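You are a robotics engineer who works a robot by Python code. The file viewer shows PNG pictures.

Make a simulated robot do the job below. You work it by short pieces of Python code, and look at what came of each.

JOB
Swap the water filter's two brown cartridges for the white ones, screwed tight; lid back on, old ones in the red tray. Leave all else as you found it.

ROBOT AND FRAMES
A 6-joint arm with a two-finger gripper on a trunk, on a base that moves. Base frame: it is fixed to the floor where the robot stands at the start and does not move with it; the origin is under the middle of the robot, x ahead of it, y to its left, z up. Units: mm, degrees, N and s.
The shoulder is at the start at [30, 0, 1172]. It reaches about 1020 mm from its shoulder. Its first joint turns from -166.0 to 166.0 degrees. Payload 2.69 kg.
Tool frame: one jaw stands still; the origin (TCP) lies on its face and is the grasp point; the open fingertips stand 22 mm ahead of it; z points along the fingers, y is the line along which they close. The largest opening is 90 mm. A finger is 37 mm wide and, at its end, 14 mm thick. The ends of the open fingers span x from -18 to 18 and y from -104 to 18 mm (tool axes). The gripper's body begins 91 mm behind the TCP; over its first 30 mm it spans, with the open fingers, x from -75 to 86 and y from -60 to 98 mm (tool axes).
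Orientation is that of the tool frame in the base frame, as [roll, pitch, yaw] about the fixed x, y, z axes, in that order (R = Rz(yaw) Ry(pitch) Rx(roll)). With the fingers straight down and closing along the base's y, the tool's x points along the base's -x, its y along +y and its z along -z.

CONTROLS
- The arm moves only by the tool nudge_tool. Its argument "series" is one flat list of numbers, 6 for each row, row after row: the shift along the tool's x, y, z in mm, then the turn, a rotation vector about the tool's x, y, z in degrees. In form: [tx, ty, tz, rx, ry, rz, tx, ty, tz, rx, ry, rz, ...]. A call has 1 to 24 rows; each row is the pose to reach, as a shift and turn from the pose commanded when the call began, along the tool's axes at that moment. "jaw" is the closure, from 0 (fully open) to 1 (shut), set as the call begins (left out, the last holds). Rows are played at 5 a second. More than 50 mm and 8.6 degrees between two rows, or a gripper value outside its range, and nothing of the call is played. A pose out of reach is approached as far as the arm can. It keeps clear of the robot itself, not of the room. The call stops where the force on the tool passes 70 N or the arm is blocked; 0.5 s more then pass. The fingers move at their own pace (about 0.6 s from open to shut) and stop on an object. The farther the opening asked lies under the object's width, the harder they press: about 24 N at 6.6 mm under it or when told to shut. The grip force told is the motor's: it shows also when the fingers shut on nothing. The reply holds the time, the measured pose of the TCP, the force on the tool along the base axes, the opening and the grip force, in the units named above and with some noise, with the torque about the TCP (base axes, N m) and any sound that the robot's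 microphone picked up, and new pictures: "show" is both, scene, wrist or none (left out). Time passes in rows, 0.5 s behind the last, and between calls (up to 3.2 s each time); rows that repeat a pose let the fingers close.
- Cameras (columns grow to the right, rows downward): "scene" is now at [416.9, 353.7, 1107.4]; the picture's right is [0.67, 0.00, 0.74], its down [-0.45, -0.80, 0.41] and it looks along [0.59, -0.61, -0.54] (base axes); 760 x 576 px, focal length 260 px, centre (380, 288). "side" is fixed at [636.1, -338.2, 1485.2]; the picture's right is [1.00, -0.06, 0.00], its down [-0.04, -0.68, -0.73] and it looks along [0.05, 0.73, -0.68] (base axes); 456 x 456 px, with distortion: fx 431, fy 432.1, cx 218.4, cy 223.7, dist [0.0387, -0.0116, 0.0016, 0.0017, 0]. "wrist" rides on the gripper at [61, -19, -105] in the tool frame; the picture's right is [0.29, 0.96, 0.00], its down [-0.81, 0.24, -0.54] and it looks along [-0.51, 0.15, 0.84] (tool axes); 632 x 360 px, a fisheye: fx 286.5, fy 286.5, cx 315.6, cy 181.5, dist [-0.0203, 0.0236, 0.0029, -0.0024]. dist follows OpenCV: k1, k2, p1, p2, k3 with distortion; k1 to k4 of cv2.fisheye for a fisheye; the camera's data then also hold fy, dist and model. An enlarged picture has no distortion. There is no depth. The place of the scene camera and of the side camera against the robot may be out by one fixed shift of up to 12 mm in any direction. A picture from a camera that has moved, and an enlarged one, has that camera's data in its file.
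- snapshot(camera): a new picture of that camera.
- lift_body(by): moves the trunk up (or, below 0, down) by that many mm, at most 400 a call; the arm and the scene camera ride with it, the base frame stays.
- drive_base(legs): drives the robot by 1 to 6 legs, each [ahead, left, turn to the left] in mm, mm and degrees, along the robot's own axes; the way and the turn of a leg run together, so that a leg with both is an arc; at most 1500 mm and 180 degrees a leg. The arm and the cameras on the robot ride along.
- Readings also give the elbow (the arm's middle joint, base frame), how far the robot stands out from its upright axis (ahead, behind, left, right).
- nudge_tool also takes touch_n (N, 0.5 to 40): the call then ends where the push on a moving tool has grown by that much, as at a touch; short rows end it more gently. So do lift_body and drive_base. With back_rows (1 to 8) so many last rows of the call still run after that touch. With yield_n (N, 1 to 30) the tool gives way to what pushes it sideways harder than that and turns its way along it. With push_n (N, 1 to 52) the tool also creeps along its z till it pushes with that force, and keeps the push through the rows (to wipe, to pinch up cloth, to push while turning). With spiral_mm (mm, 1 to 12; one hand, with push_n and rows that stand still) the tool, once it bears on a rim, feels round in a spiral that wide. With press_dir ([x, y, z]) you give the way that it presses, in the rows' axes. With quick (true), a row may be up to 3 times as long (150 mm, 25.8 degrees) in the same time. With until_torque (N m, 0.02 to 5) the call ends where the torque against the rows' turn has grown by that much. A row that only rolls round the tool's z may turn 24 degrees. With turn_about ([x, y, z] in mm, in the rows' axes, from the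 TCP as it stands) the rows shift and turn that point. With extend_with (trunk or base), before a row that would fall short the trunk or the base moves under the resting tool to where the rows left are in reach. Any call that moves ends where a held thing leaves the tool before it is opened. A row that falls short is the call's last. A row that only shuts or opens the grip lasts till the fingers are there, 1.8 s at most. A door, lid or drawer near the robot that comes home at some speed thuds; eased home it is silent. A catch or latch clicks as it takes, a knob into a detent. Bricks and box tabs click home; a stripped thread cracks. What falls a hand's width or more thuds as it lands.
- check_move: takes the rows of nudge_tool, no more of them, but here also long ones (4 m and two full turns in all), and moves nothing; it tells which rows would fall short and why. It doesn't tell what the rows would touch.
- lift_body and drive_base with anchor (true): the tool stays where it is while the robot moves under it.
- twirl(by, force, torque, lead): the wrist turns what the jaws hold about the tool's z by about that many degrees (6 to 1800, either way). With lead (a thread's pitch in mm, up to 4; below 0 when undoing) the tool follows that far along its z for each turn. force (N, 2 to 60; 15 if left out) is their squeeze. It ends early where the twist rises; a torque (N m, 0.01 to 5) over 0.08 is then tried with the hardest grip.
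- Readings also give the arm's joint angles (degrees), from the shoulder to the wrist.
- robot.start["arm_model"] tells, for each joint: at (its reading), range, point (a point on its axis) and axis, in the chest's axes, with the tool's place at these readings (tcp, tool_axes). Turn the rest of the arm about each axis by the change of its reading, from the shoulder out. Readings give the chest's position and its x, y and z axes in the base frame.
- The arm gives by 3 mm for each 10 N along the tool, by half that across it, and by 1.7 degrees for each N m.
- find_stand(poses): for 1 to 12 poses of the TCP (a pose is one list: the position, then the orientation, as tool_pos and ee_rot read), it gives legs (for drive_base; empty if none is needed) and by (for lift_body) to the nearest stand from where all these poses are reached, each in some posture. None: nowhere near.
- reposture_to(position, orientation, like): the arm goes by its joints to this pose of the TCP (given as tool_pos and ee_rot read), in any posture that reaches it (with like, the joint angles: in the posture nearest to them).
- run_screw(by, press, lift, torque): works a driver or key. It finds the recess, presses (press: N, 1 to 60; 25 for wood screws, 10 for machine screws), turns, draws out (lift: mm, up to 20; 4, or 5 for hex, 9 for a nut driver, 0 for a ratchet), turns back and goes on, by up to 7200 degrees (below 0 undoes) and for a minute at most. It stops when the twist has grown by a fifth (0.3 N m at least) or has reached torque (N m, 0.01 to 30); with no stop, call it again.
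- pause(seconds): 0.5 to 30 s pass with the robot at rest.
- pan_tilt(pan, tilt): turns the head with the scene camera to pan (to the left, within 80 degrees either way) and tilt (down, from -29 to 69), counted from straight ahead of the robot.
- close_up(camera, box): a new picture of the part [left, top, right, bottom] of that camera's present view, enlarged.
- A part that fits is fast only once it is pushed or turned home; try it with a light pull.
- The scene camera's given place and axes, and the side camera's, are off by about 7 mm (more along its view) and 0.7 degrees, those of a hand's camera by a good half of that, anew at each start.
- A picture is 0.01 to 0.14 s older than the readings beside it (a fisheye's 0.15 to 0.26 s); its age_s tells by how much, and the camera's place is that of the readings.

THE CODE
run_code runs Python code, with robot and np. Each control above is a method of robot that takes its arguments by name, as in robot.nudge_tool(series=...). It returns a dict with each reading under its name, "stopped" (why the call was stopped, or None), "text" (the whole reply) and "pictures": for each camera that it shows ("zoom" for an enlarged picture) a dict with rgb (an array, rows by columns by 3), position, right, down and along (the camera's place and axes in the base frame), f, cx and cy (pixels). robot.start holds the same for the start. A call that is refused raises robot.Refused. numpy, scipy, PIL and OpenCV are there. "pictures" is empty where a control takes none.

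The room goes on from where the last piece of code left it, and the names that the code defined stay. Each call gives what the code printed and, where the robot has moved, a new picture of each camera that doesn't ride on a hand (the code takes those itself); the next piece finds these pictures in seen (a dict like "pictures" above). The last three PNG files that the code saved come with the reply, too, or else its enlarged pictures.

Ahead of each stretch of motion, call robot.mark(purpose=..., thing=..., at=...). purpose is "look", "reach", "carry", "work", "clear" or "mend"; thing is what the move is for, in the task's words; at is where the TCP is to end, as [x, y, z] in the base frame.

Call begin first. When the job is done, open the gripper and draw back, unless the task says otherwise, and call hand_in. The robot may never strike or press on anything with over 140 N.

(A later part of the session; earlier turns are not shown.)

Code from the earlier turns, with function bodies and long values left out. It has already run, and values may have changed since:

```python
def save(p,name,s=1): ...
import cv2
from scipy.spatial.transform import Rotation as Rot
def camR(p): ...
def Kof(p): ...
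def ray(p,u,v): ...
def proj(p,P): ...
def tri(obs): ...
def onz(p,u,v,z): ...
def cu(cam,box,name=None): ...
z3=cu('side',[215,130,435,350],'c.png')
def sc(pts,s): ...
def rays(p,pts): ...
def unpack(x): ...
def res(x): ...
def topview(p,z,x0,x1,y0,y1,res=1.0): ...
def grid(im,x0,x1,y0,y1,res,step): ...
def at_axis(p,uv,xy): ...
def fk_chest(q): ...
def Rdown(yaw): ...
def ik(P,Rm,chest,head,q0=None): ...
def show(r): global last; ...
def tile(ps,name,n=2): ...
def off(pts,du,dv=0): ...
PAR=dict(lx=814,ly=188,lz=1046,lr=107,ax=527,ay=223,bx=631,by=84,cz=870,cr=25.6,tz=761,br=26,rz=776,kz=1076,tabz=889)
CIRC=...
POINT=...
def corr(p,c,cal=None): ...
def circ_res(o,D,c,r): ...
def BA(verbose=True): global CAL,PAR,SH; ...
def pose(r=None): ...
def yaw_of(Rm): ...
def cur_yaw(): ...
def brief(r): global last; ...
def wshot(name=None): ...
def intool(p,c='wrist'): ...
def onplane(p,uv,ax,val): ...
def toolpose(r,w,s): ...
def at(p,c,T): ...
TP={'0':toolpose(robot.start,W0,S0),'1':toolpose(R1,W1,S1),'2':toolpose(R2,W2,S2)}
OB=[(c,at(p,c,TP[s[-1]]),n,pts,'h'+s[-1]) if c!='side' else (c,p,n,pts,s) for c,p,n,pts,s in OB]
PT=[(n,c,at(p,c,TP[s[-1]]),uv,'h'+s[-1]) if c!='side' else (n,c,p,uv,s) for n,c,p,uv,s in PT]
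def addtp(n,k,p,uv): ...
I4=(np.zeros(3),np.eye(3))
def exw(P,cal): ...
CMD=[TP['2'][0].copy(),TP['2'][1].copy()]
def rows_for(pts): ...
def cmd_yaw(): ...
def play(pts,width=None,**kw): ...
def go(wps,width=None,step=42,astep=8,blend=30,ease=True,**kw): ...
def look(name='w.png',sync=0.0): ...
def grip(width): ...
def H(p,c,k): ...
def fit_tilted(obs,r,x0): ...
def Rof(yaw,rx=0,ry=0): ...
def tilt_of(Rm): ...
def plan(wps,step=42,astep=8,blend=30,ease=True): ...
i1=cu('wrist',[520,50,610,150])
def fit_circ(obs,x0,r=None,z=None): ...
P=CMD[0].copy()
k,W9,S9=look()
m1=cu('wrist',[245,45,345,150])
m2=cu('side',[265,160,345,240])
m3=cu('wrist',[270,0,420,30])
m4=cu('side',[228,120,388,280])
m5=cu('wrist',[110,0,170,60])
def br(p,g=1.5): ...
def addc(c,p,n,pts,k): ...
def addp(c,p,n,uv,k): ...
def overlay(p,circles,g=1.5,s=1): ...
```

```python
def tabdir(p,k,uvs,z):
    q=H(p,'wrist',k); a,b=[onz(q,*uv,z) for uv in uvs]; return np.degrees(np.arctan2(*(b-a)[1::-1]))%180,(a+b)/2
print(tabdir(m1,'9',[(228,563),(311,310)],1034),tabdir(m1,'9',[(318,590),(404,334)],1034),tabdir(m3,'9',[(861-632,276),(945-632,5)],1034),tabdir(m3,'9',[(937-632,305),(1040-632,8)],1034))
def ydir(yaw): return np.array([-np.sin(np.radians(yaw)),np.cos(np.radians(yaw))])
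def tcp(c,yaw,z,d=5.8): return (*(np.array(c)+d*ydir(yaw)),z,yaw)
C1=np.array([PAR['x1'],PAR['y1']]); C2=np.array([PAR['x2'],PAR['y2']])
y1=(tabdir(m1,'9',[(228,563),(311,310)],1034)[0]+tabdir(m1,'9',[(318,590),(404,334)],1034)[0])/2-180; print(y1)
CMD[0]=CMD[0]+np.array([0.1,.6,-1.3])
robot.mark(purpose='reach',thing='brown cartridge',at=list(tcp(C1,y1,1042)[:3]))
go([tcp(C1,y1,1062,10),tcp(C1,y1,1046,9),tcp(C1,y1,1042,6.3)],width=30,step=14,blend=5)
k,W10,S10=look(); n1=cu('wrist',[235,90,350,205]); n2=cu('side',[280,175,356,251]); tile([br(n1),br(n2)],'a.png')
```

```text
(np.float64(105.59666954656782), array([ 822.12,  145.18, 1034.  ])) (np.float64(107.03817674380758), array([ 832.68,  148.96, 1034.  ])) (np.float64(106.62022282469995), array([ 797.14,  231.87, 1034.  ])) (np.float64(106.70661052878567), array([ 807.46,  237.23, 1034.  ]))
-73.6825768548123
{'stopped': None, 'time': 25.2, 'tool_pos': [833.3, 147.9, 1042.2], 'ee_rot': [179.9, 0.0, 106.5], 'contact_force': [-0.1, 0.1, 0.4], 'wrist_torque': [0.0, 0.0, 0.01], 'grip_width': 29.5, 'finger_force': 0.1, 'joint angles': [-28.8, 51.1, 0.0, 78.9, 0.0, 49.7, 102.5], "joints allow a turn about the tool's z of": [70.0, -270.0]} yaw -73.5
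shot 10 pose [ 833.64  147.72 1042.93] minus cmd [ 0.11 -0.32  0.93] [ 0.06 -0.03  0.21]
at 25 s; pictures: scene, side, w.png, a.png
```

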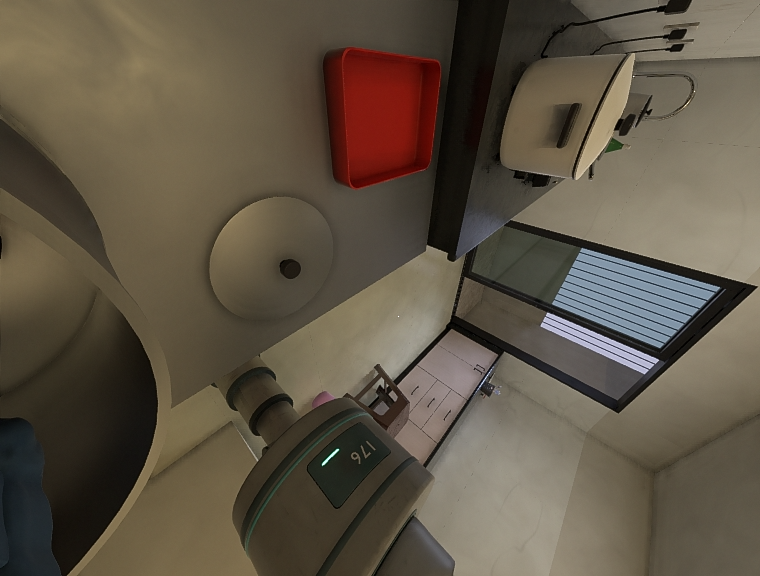

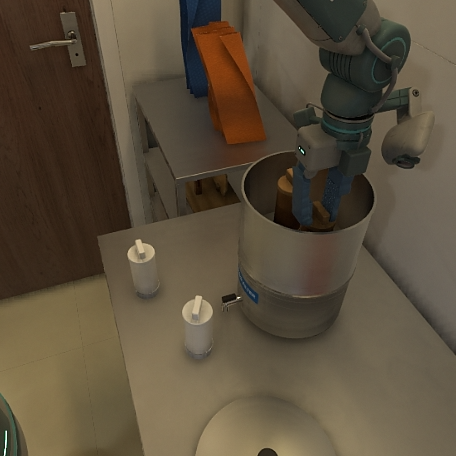

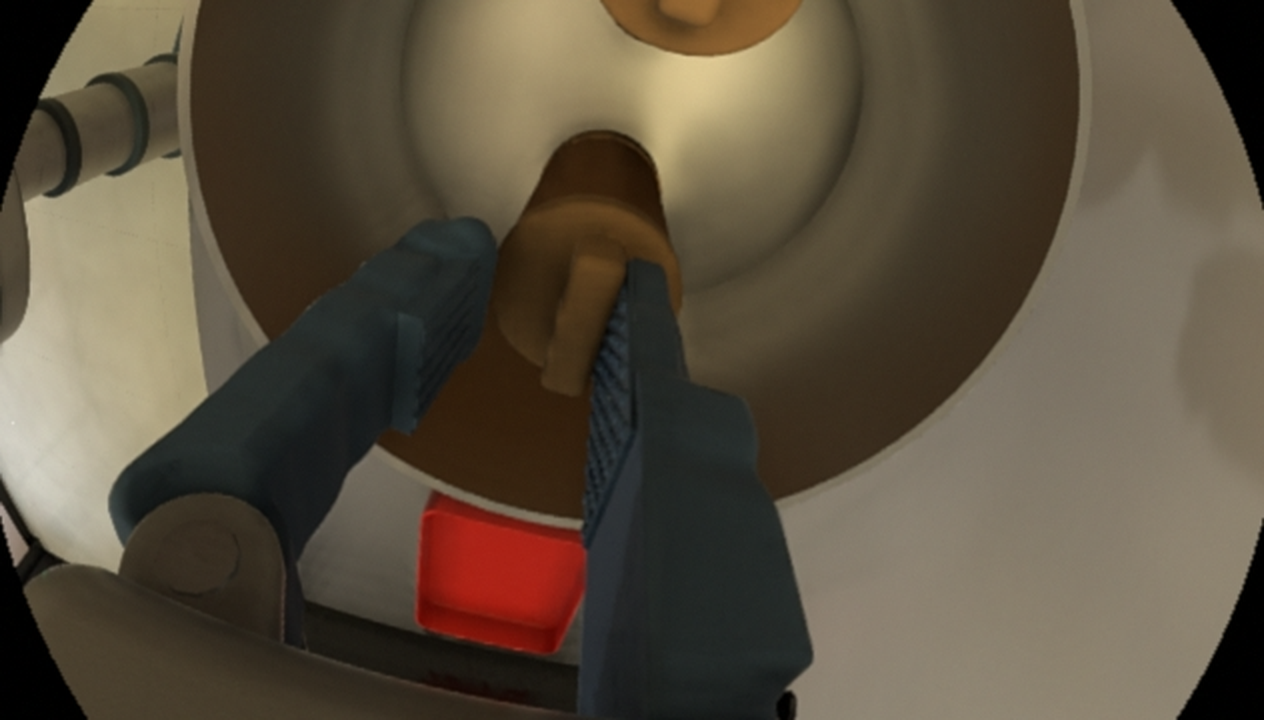

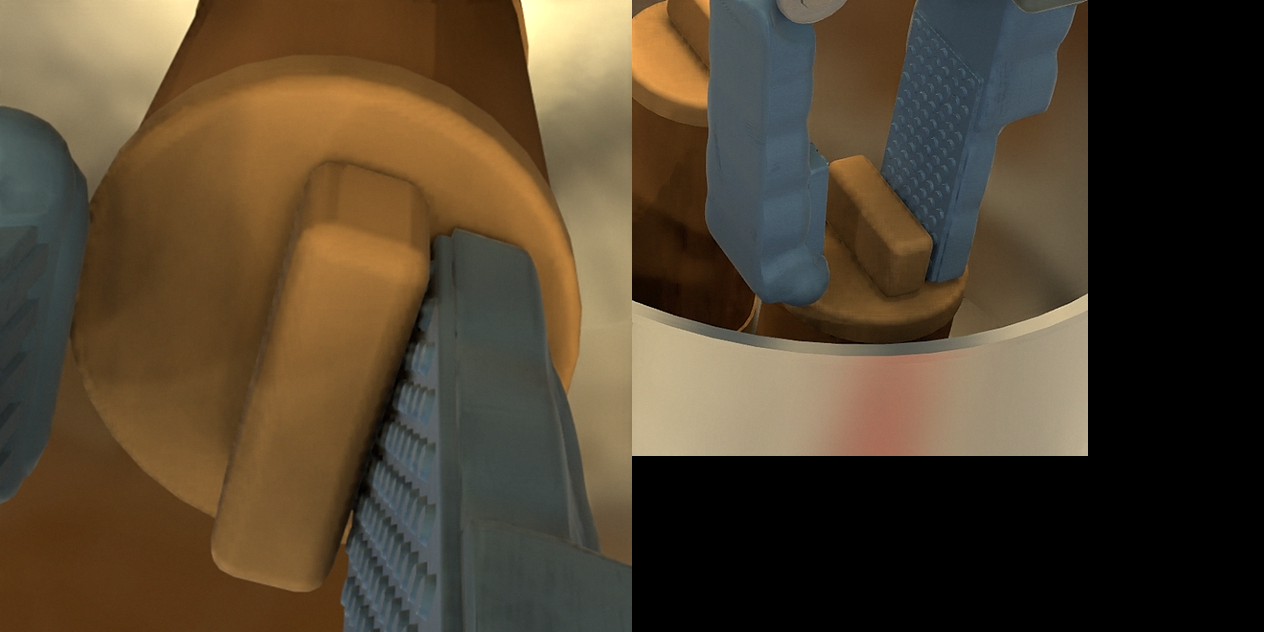

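```python
addc('wrist',n1,'cap1',[(320,73),(240,80),(170,114),(110,175),(72,345),(95,408),(140,465),(195,503),(569,385),(580,320),(565,240),(520,165),(450,108),(380,80)],'10')
print(fit_circ([(H(n1,'wrist','10'),OB[-1][3])],[827,146,1016,26],r=PAR['cr']))
grip(0)
k,W11,S11=look('a.png'); n3=cu('wrist',[235,90,350,205])
def turn(c,dyaw,dz,astep=8,d=5.8,hold=0,**kw):
    """turn about the vertical axis through c (dyaw>0: anticlockwise from above), rising by dz"""
    y0=cmd_yaw(); z0=CMD[0][2]; n=int(np.ceil(abs(dyaw)/astep)); P0,R0=CMD
    A0=P0+R0@np.array([0,-d,0]); rows=[]
    for i in range(1,n+1):
        f=i/n; A=np.r_[A0[:2]+(np.array(c)-A0[:2])*min(1,i/3),z0+dz*f]
        rows+=list(R0.T@(A-A0))+[0,0,-dyaw*f]
    rows+=rows[-6:]*hold
    r=brief(robot.nudge_tool(series=[float(v) for v in rows],turn_about=[0,-d,0],**kw))
    if r['stopped']: CMD[:]=pose(r)
    else:
        Rn=R0@Rot.from_rotvec([0,0,-np.radians(dyaw)]).as_matrix(); CMD[:]=[A-Rn@np.array([0,-d,0]),Rn]
    return r
robot.mark(purpose='work',thing='brown cartridge',at=list(tcp(C1,y1+48,1042.4)[:3]))
turn(C1,48,.4,astep=6,until_torque=1.5)
k,W12,S12=look(); n4=cu('wrist',[235,90,350,205]); tile([br(n3),br(n4)],'a.png')
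```

```text
(array([ 827.62,  145.09, 1015.28,   25.94]), 0.13)
{'stopped': None, 'time': 25.9, 'tool_pos': [833.6, 146.5, 1042.7], 'ee_rot': [179.9, 0.1, 106.5], 'contact_force': [-3.1, -1.7, 0.5], 'mean force': [-1.37, -0.85, -0.15], 'wrist_torque': [0.04, -0.18, 0.0], 'grip_width': 11.1, 'finger_force': 23.9, 'joint angles': [-28.8, 51.1, 0.0, 78.9, -0.1, 49.7, 102.6], "joints allow a turn about the tool's z of": [70.0, -270.0]} yaw -73.5
shot 11 pose [ 833.25  147.36 1043.05] minus cmd [-0.28 -0.69  1.05] [-0.02 -0.07  0.2 ]
{'stopped': None, 'time': 28.0, 'tool_pos': [830.2, 152.3, 1042.8], 'ee_rot': [179.9, 0.1, 154.2], 'contact_force': [0.6, 1.4, -0.5], 'wrist_torque': [0.2, -0.11, 0.02], 'grip_width': 11.1, 'finger_force': 24.1, 'joint angles': [-29.2, 50.9, 0.0, 79.2, -0.1, 49.5, 55.3], "joints allow a turn about the tool's z of": [110.0, -220.0]} yaw -25.8
shot 12 pose [ 830.37  152.1  1042.92] minus cmd [0.38 0.6  0.52] [ 0.01 -0.07 -0.09]
at 28 s; pictures: scene, side, w.png, a.png
```

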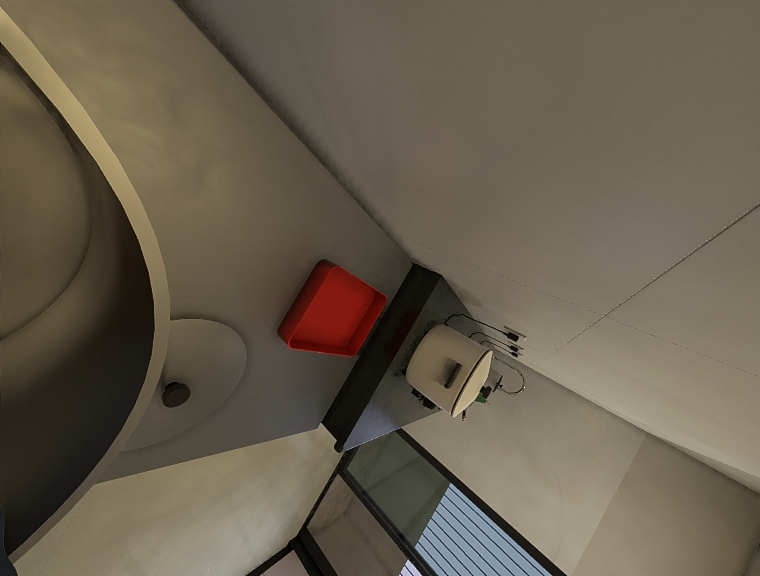

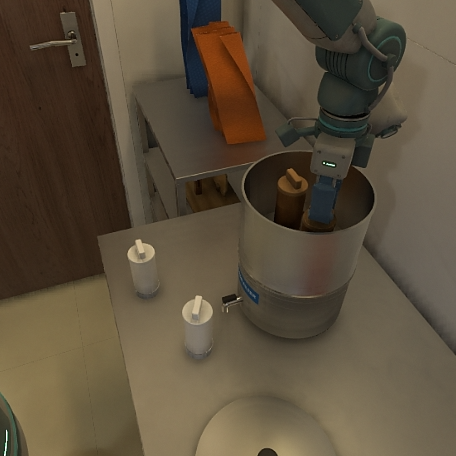

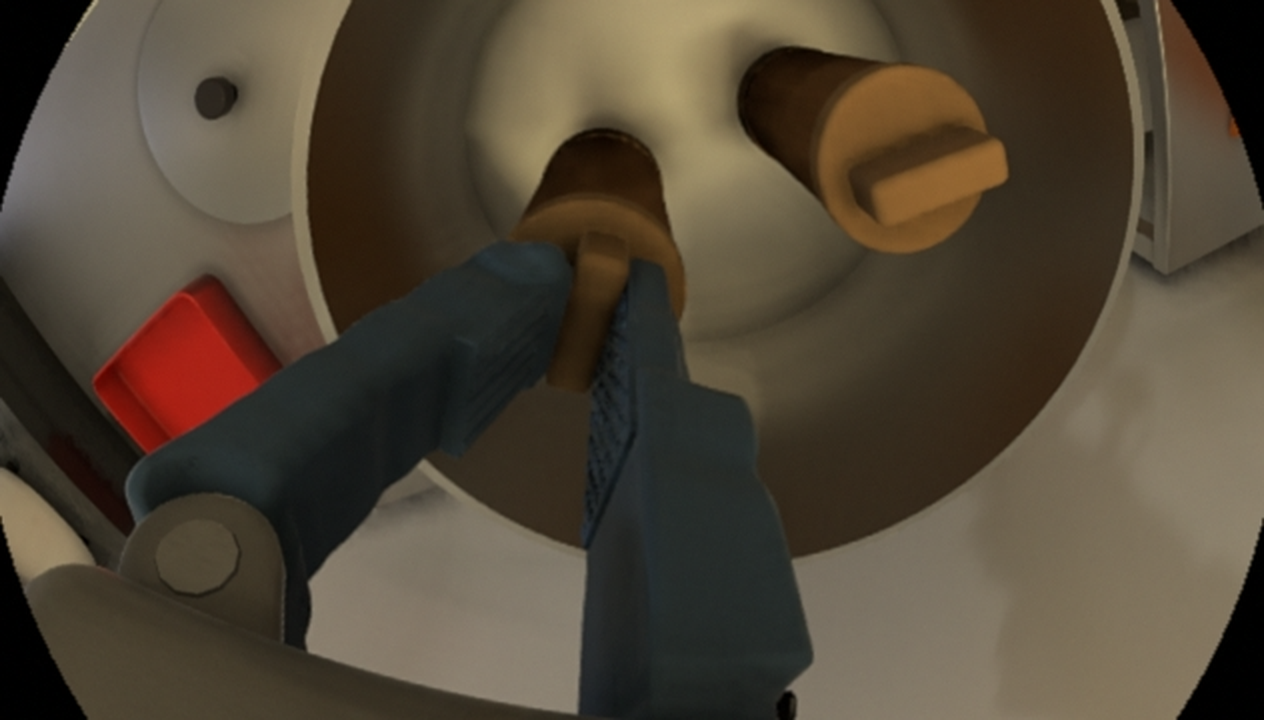

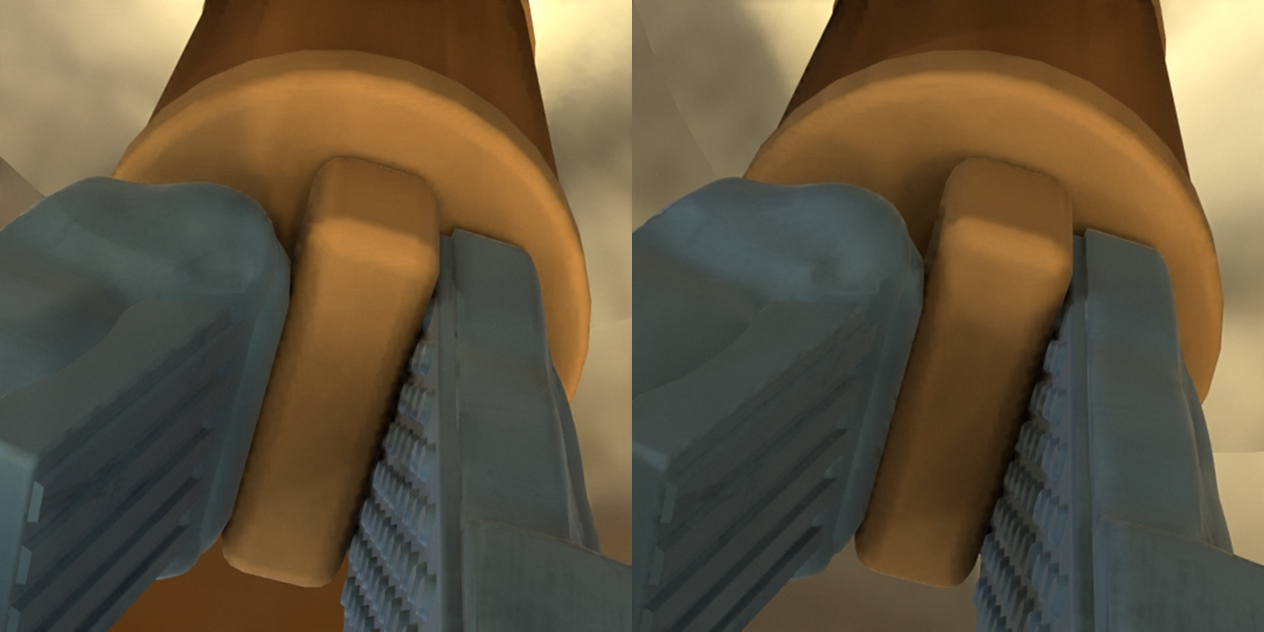

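```python
o1=cu('wrist',[360,15,510,135]); o0=cu('wrist',[245,50,355,150])
robot.mark(purpose='work',thing='brown cartridge',at=list(tcp(C1,190,1045)[:3]))
turn(C1,216,2.6,astep=16,d=5.5,hold=2,until_torque=1.0)
k,W13,S13=look(); o2=cu('wrist',[245,50,355,150]); tile([br(o1),br(o2)],'a.png')
```

```text
{'stopped': None, 'time': 31.4, 'tool_pos': [827.6, 140.5, 1044.8], 'ee_rot': [179.6, 0.1, 10.6], 'contact_force': [-3.9, 1.2, -2.1], 'mean force': [-2.99, 1.31, -2.47], 'wrist_torque': [0.04, 0.19, -0.05], 'grip_width': 11.1, 'finger_force': 24.0, 'joint angles': [-28.6, 50.0, 0.0, 81.0, -0.5, 49.0, -161.4], "joints allow a turn about the tool's z of": [330.0, -10.0]} yaw 190.6
shot 13 pose [ 827.15  140.98 1044.17] minus cmd [-1.32  0.12 -0.83] [-0.44 -0.01  0.28]
at 31 s; pictures: scene, side, w.png, a.png
```

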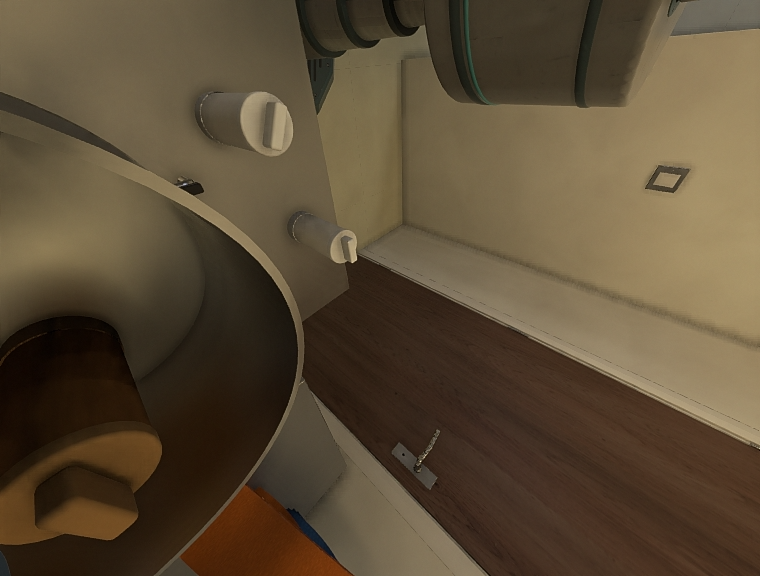

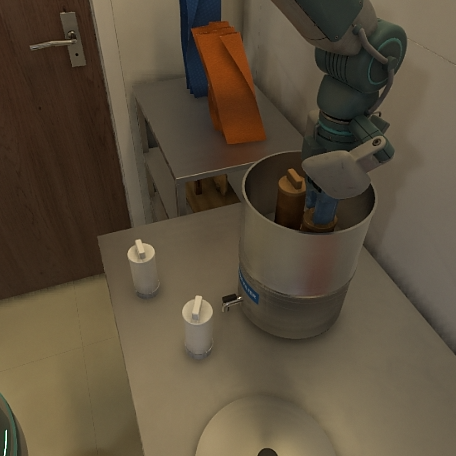

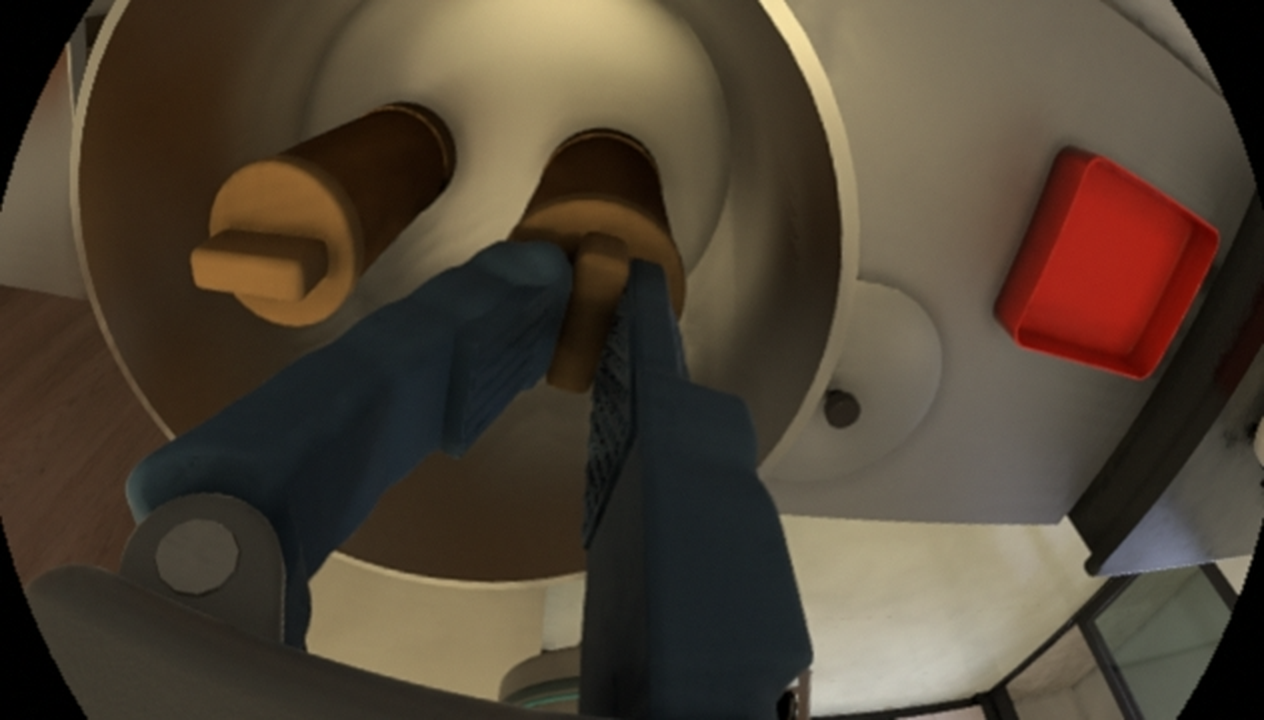

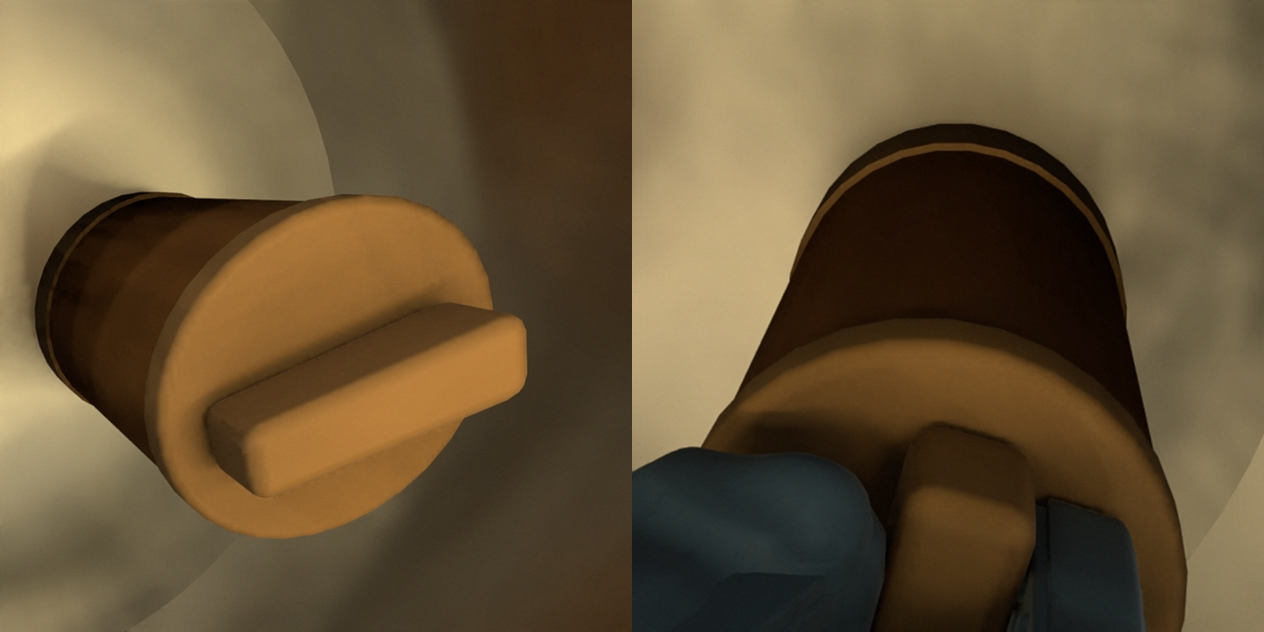

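```python
p1=cu('wrist',[90,45,235,170]); p2=cu('scene',[185,75,305,165]); p3=cu('scene',[265,195,375,278])
addc('wrist',o1,'cap2',[(360,195),(420,205),(465,236),(490,290),(450,441),(410,484),(350,522),(280,539),(220,528),(175,490),(158,425),(170,350),(215,275),(280,222)],'12')
CIRC['ring2']=lambda P:((P['x2'],P['y2'],P['z1']-P['cz']+P['rz']),P['br'])
addc('wrist',o1,'ring2',[(150,195),(110,213),(75,247),(52,292),(47,335),(62,378)],'12')
P=CMD[0].copy()
robot.mark(purpose='work',thing='brown cartridge',at=list(P+[0,0,15]))
r=play([(P+[0,0,z],CMD[1]) for z in (1.5,3,5,8,11,15)],touch_n=5)
k,W14,S14=look(); tile([br(p1),br(p2,1)],'a.png'); save(p3,'b.png')
```

```text
{'stopped': "stopped in row 4: the force on the tool changed by as much as was asked; the commanded pose now lies on the row's line, as far along as the tool got", 'time': 32.6, 'tool_pos': [827.7, 140.4, 1044.9], 'ee_rot': [179.5, 0.0, 10.5], 'contact_force': [0.0, 0.9, -0.3], 'wrist_torque': [-0.08, 0.22, 0.01], 'grip_width': 11.1, 'finger_force': 24.2, 'joint angles': [-28.7, 50.0, 0.0, 81.0, -0.7, 49.0, -161.1], "joints allow a turn about the tool's z of": [330.0, -10.0], 'stopped in row 4': "the force on the tool changed by as much as was asked; the commanded pose now lies on the row's line, as far along as the tool got"} yaw 190.5
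shot 14 pose [ 827.28  140.87 1044.23] minus cmd [-0.42  0.47 -0.67] [-0.04 -0.02  0.01]
at 33 s; pictures: scene, side, w.png, a.png, b.png
```

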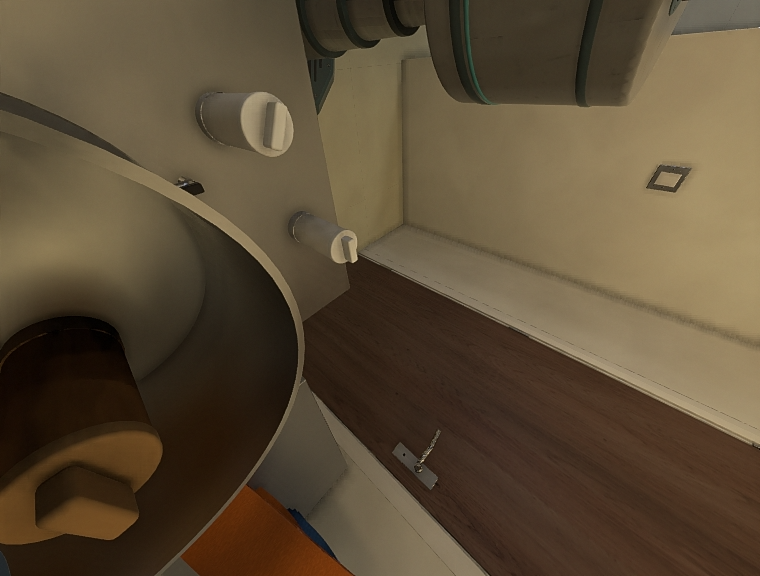

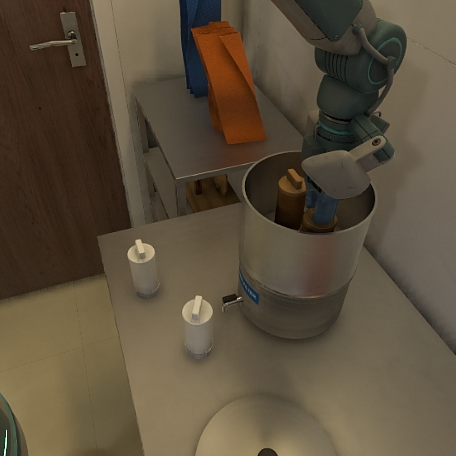

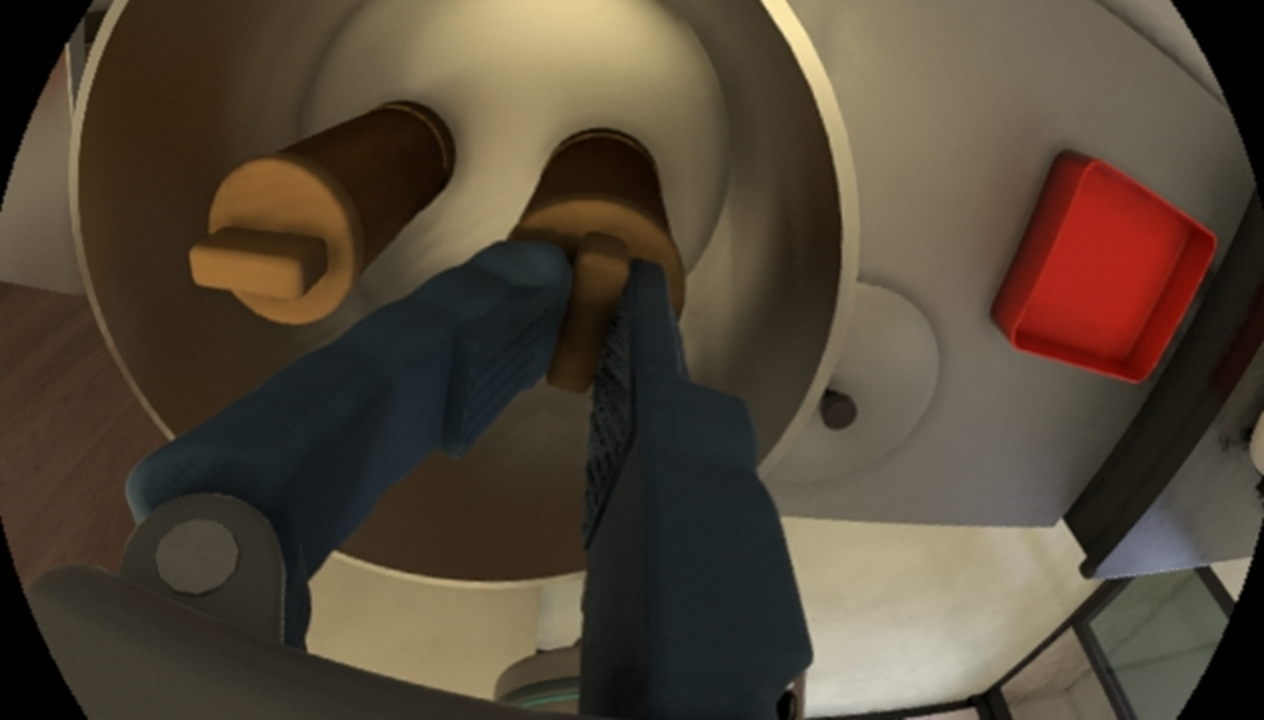

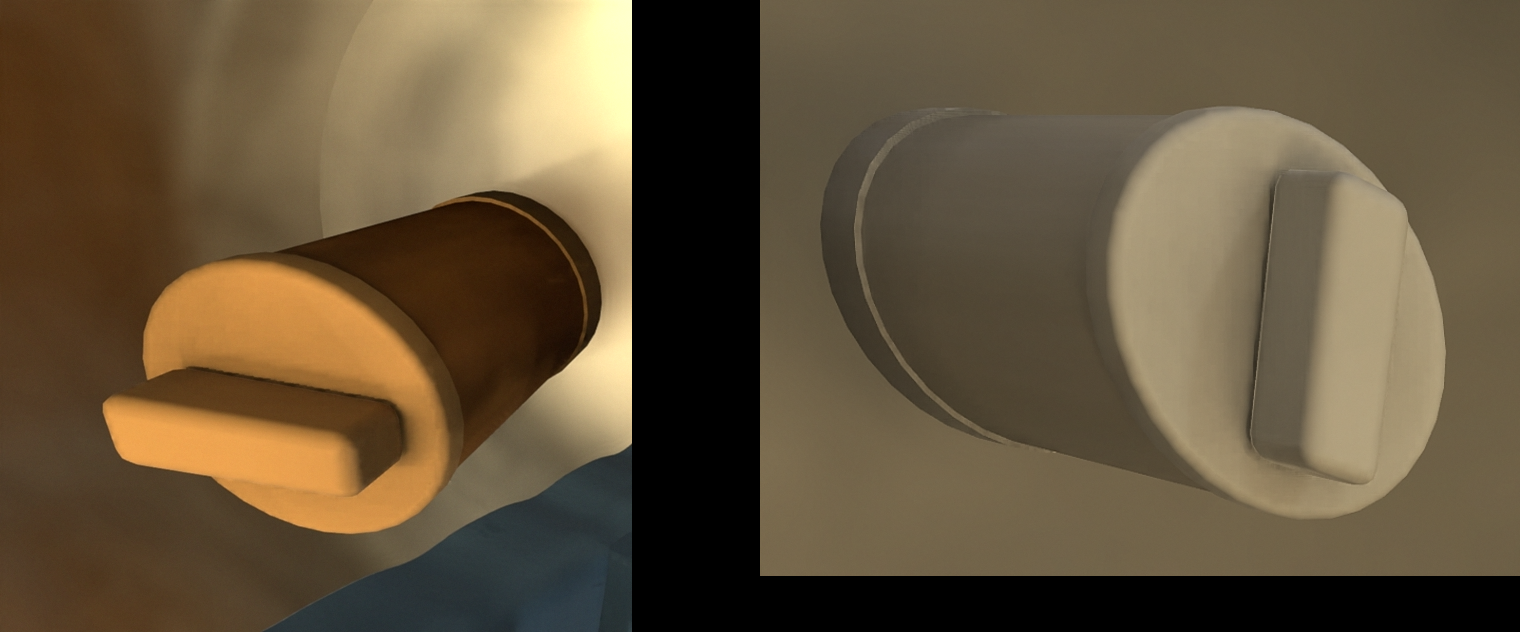

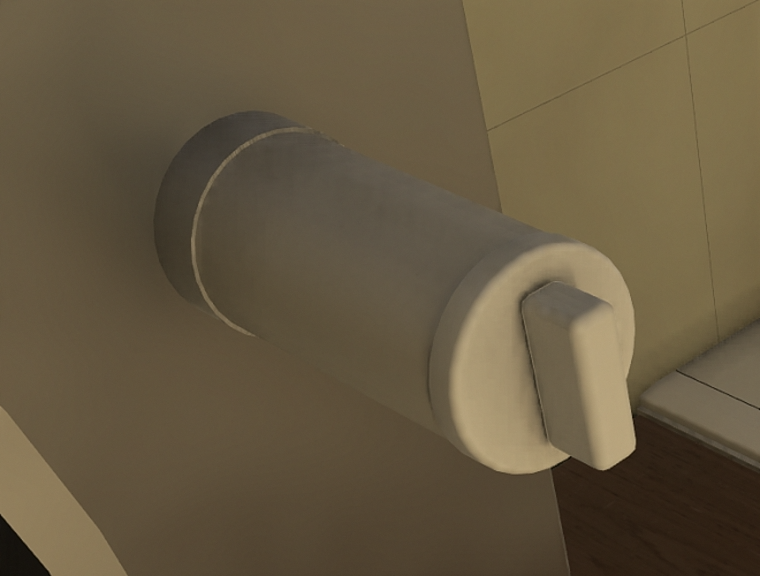

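```python
addc('wrist',p1,'cap2',[(146,370),(145,320),(165,285),(205,264),(270,262),(340,292),(400,343),(438,405),(449,465),(428,508),(375,533),(310,527),(250,503)],'13')
addc('wrist',p1,'ring2',[(445,203),(480,197),(520,210),(555,240),(580,280),(587,325)],'13')
addc('scene',p2,'capB',off([(1225,107),(1165,130),(1122,185),(1107,260),(1122,350),(1165,440),(1230,497),(1310,519),(1385,492),(1430,430),(1445,350),(1425,260),(1350,154),(1290,119)],760),'13')
addc('scene',p2,'botB',off([(870,126),(835,165),(821,225),(835,300),(880,375),(940,422)],760),'13')
addc('scene',p3,'capA',[(560,241),(510,262),(470,310),(449,385),(465,445),(510,473),(550,467),(634,325),(622,278),(595,250)],'13')
addc('scene',p3,'botA',[(252,110),(205,128),(170,167),(153,225),(168,282)],'13')
BA()
C1=np.array([PAR['x1'],PAR['y1']]); C2=np.array([PAR['x2'],PAR['y2']])
def regrip(c,dyaw,z1,up=22,d=5.7,width=26):
    """open, rise clear of the tab, roll by dyaw and come down on the tab again, in one call"""
    y0=cmd_yaw(); z0=CMD[0][2]; n=int(np.ceil(abs(dyaw)/23)); P0,R0=CMD; D=10
    pts=[tcp(c,y0,z0+1,d+1.5),tcp(c,y0,z0+6,D-1),tcp(c,y0,z0+up-3,D),tcp(c,y0,z0+up,D)]
    pts+=[tcp(c,y0+dyaw*i/n,z0+up,D) for i in range(1,n+1)]
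    y=y0+dyaw
    pts+=[tcp(c,y,z0+up-2,D),tcp(c,y,z1+11,D),tcp(c,y,z1+3,D-1),tcp(c,y,z1,d+.2)]
    A0=P0+R0@[0,-D,0]; rows=[]
    for p in pts:
        Rm=Rdown(p[3]); rows+=list(R0.T@(np.array(p[:3])+Rm@[0,-D,0]-A0))+list(np.degrees(Rot.from_matrix(R0.T@Rm).as_rotvec()))
    r=brief(robot.nudge_tool(series=[float(v) for v in rows],turn_about=[0,-D,0],jaw=1-width/90))
    CMD[:]=pose(r) if r['stopped'] else [np.array(pts[-1][:3]),Rdown(y)]
    return r
# the commanded pose lies on the row's line
CMD[:]=[np.r_[P[:2],1044.4],Rdown(190.3)]
print(CMD[0], TP['14'][0])
```

```text
h0 lid 0.46
h0 capA 0.37
side0 capA 0.38
h1 botB 0.4
h2 lid 0.63
h2 lid 0.84
h9 cap1 0.55
side0 cap1 0.97
side0 cap2 0.82
side0 rim 1.25
h13 cap2 0.45
h13 ring2 0.47
h0 tabB 1.03
h1 knob 0.96
h9 tab1 1.22
{'scene': array([-4.19,  3.89, -6.79,  0.04,  0.01, -0.42]), 'side': array([-2.11,  6.8 , -2.75, -0.53,  0.11, -0.13]), 'wrist': array([ 5.12, -1.71, -7.15, -0.2 ,  0.39,  0.13])}
wrist sd [0.35 0.61 1.07 0.06 0.07 0.08]
lx 812.9±0.4, ly 189.5±0.4, lz 1047.4±1.2, lr 107.8±0.2, ax 523.2±0.4, ay 224.5±0.4, bx 627.1±0.4, by 84.2±0.3, cz 871.0±1.2, cr 26.0±0.0, tz 760.9±1.3, br 26.1±0.1, rz 776.1±1.3, kz 1078.6±1.2, tabz 889.8±1.3, kr 15.6±0.2, pw 14.9±0.2, pz0 -44.5±1.1, pz1 21.9±1.0, py 0.5±0.3, sw 14.9±0.3, sy -60.1±1.1, sz -100.0±1.3, x1 826.1±0.3, y1 147.5±0.4, x2 801.2±0.3, y2 236.5±0.4, z1 1016.5±1.2, ri 103.6±0.2, zi 1042.7±1.2, px 813.4±0.4, pyy 192.1±0.4
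{'h0': array([ 0.59,  0.02,  0.49, -0.03, -0.12, -0.06]), 'h1': array([-0.35, -0.28,  0.66,  0.08, -0.01,  0.3 ]), 'h10': array([-0.26,  0.92, -0.46,  0.05,  0.01,  0.  ]), 'h12': array([ 0.64,  0.49, -0.2 ,  0.01, -0.01, -0.01]), 'h13': array([ 0.22, -0.26, -0.09,  0.1 , -0.07, -0.05]), 'h2': array([-0.81, -0.33,  0.24,  0.04,  0.07, -0.  ]), 'h9': array([ 0.05, -0.35, -0.59, -0.05, -0.01, -0.01]), 'side0': array([-0.1 ,  0.03, -0.02, -0.01, -0.01,  0.01]), 'sideT0': array([-0.01,  0.01,  0.01,  0.  ,  0.  ,  0.01]), 'sideT2': array([ 0.1 , -0.1 , -0.06, -0.02,  0.  , -0.02]), 'sideT9': array([-0.01,  0.03,  0.05,  0.02,  0.  ,  0.  ])}
[ 828.47  140.86 1044.4 ] [ 827.28  140.87 1044.23]
at 33 s; pictures: none, as the robot has not moved
```

```python
C1=np.array([827.1,147.1])
CMD[:]=[np.array([827.6,140.8,1044.4]),Rof(190.4,-.2,0)]
robot.mark(purpose='work',thing='brown cartridge',at=list(tcp(C1,10.5,1044)[:3]))
regrip(C1,-180,1043.6)
k,W15,S15=look('a.png',sync=.7)
```

```text
Traceback (most recent call last):
  File "code32", line 5, in <module>
    regrip(C1,-180,1043.6)
    ~~~~~~^^^^^^^^^^^^^^^^
  File "code31", line 20, in regrip
    r=brief(robot.nudge_tool(series=[float(v) for v in rows],turn_about=[0,-D,0],jaw=1-width/90))
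            ~~~~~~~~~~~~~~~~^^^^^^^^^^^^^^^^^^^^^^^^^^^^^^^^^^^^^^^^^^^^^^^^^^^^^^^^^^^^^^^^^^^^
Refused: row 5 steps farther than a row can; nothing moved
at 33 s; pictures: scene, side
```

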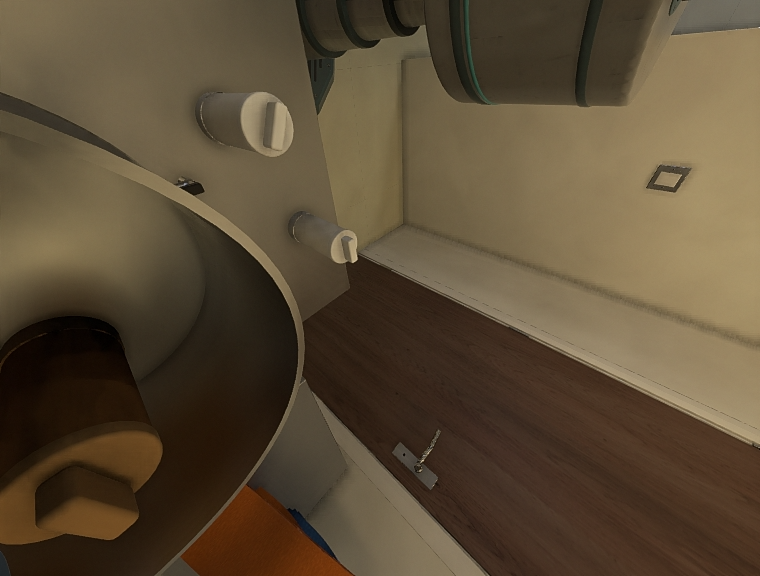

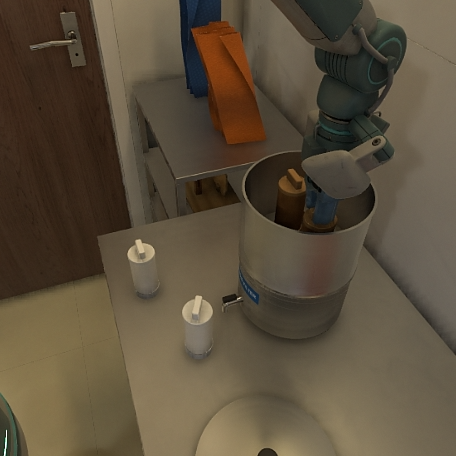

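```python
def regrip(c,dyaw,z1,up=22,d=5.7,width=26):
    y0=cmd_yaw(); z0=CMD[0][2]; y=y0+dyaw; sg=np.sign(dyaw); D=10
    a=np.array(tcp(c,y0,z0+up,5)); a[3]+=7*sg; b=np.array(tcp(c,y,z0+up,5)); b[3]-=7*sg
    n=int(np.ceil(abs(b[3]-a[3])/22))
    w=[tcp(c,y0,z0+6,D-1.5),tcp(c,y0,z0+up-2,D)]+[a+(b-a)*i/n for i in range(n+1)]+[tcp(c,y,z0+up-1,D),tcp(c,y,z1+13,D),tcp(c,y,z1+4,D-1),tcp(c,y,z1,d+.2)]
    return play([(CMD[0].copy(),CMD[1])]+[(np.array(p[:3]),Rdown(p[3])) for p in w],width)
regrip(C1,-180,1043.6)
k,W15,S15=look('a.png',sync=.7)
```

```text
{'stopped': None, 'time': 36.6, 'tool_pos': [827.8, 153.9, 1043.7], 'ee_rot': [-179.9, 0.1, -169.4], 'contact_force': [-0.8, -0.8, -0.3], 'wrist_torque': [0.0, 0.01, -0.02], 'grip_width': 26.4, 'finger_force': 0.0, 'joint angles': [-29.5, 50.9, 0.0, 79.4, -0.1, 49.4, 19.2], "joints allow a turn about the tool's z of": [150.0, -190.0]} yaw 10.6
shot 15 pose [ 827.33  153.62 1043.61] minus cmd [1.3  0.72 0.01] [-0.07 -0.05  0.24]
at 37 s; pictures: scene, side, a.png
```

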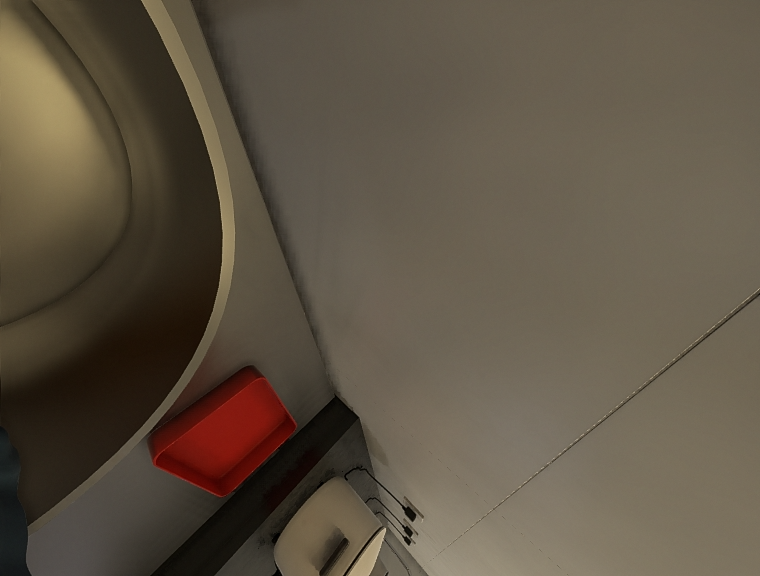

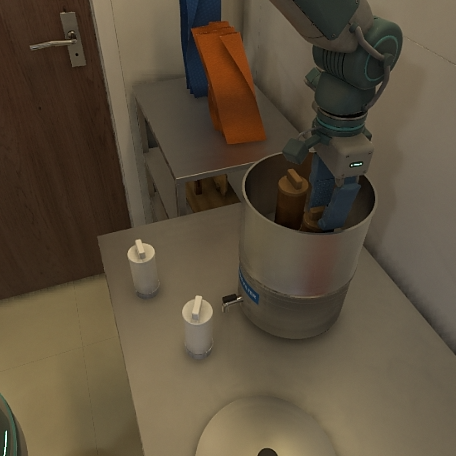

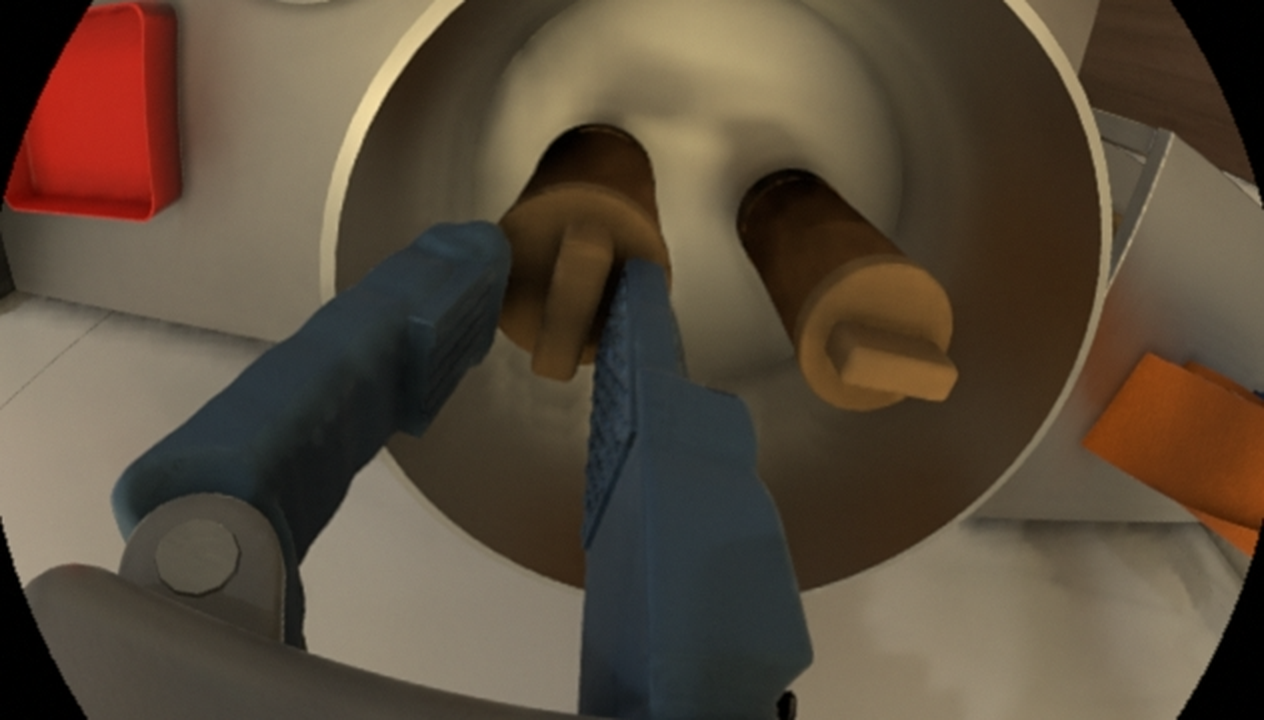

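```python
q1=cu('wrist',[235,55,355,200]); q2=cu('side',[228,120,388,280]); q3=cu('wrist',[360,75,490,215]); q4=cu('side',[215,130,435,350])
tile([br(q1),br(q3)],'a.png')
def diffim(a,b):
    ga,gb=[cv2.cvtColor(p['rgb'],cv2.COLOR_RGB2GRAY).astype(float) for p in (a,b)]; gb*=np.median(ga)/np.median(gb)
    return np.clip(np.dstack([ga,gb,gb])*1.8,0,255).astype(np.uint8)
save(diffim(m4,q2),'b.png',2); save(diffim(z3,q4),'c.png',2)
print(fit_circ([(H(n4,'wrist',I4),off([(960,68),(880,78),(810,118),(760,170),(1040,82),(1120,128),(1180,195),(1215,270),(1221,330),(1205,392)],632))],[0,-6,26,26],r=26))
print(fit_circ([(H(n1,'wrist',I4),[(320,73),(240,80),(170,114),(110,175),(72,345),(95,408),(140,465),(195,503),(569,385),(580,320),(565,240),(520,165),(450,108),(380,80)])],[0,-6,26,26],r=26))
```

```text
(array([ 0.51, -6.1 , 28.26, 26.  ]), 0.31)
(array([ 0.79, -7.25, 25.79, 26.  ]), 0.14)
at 37 s; pictures: a.png, b.png, c.png
```

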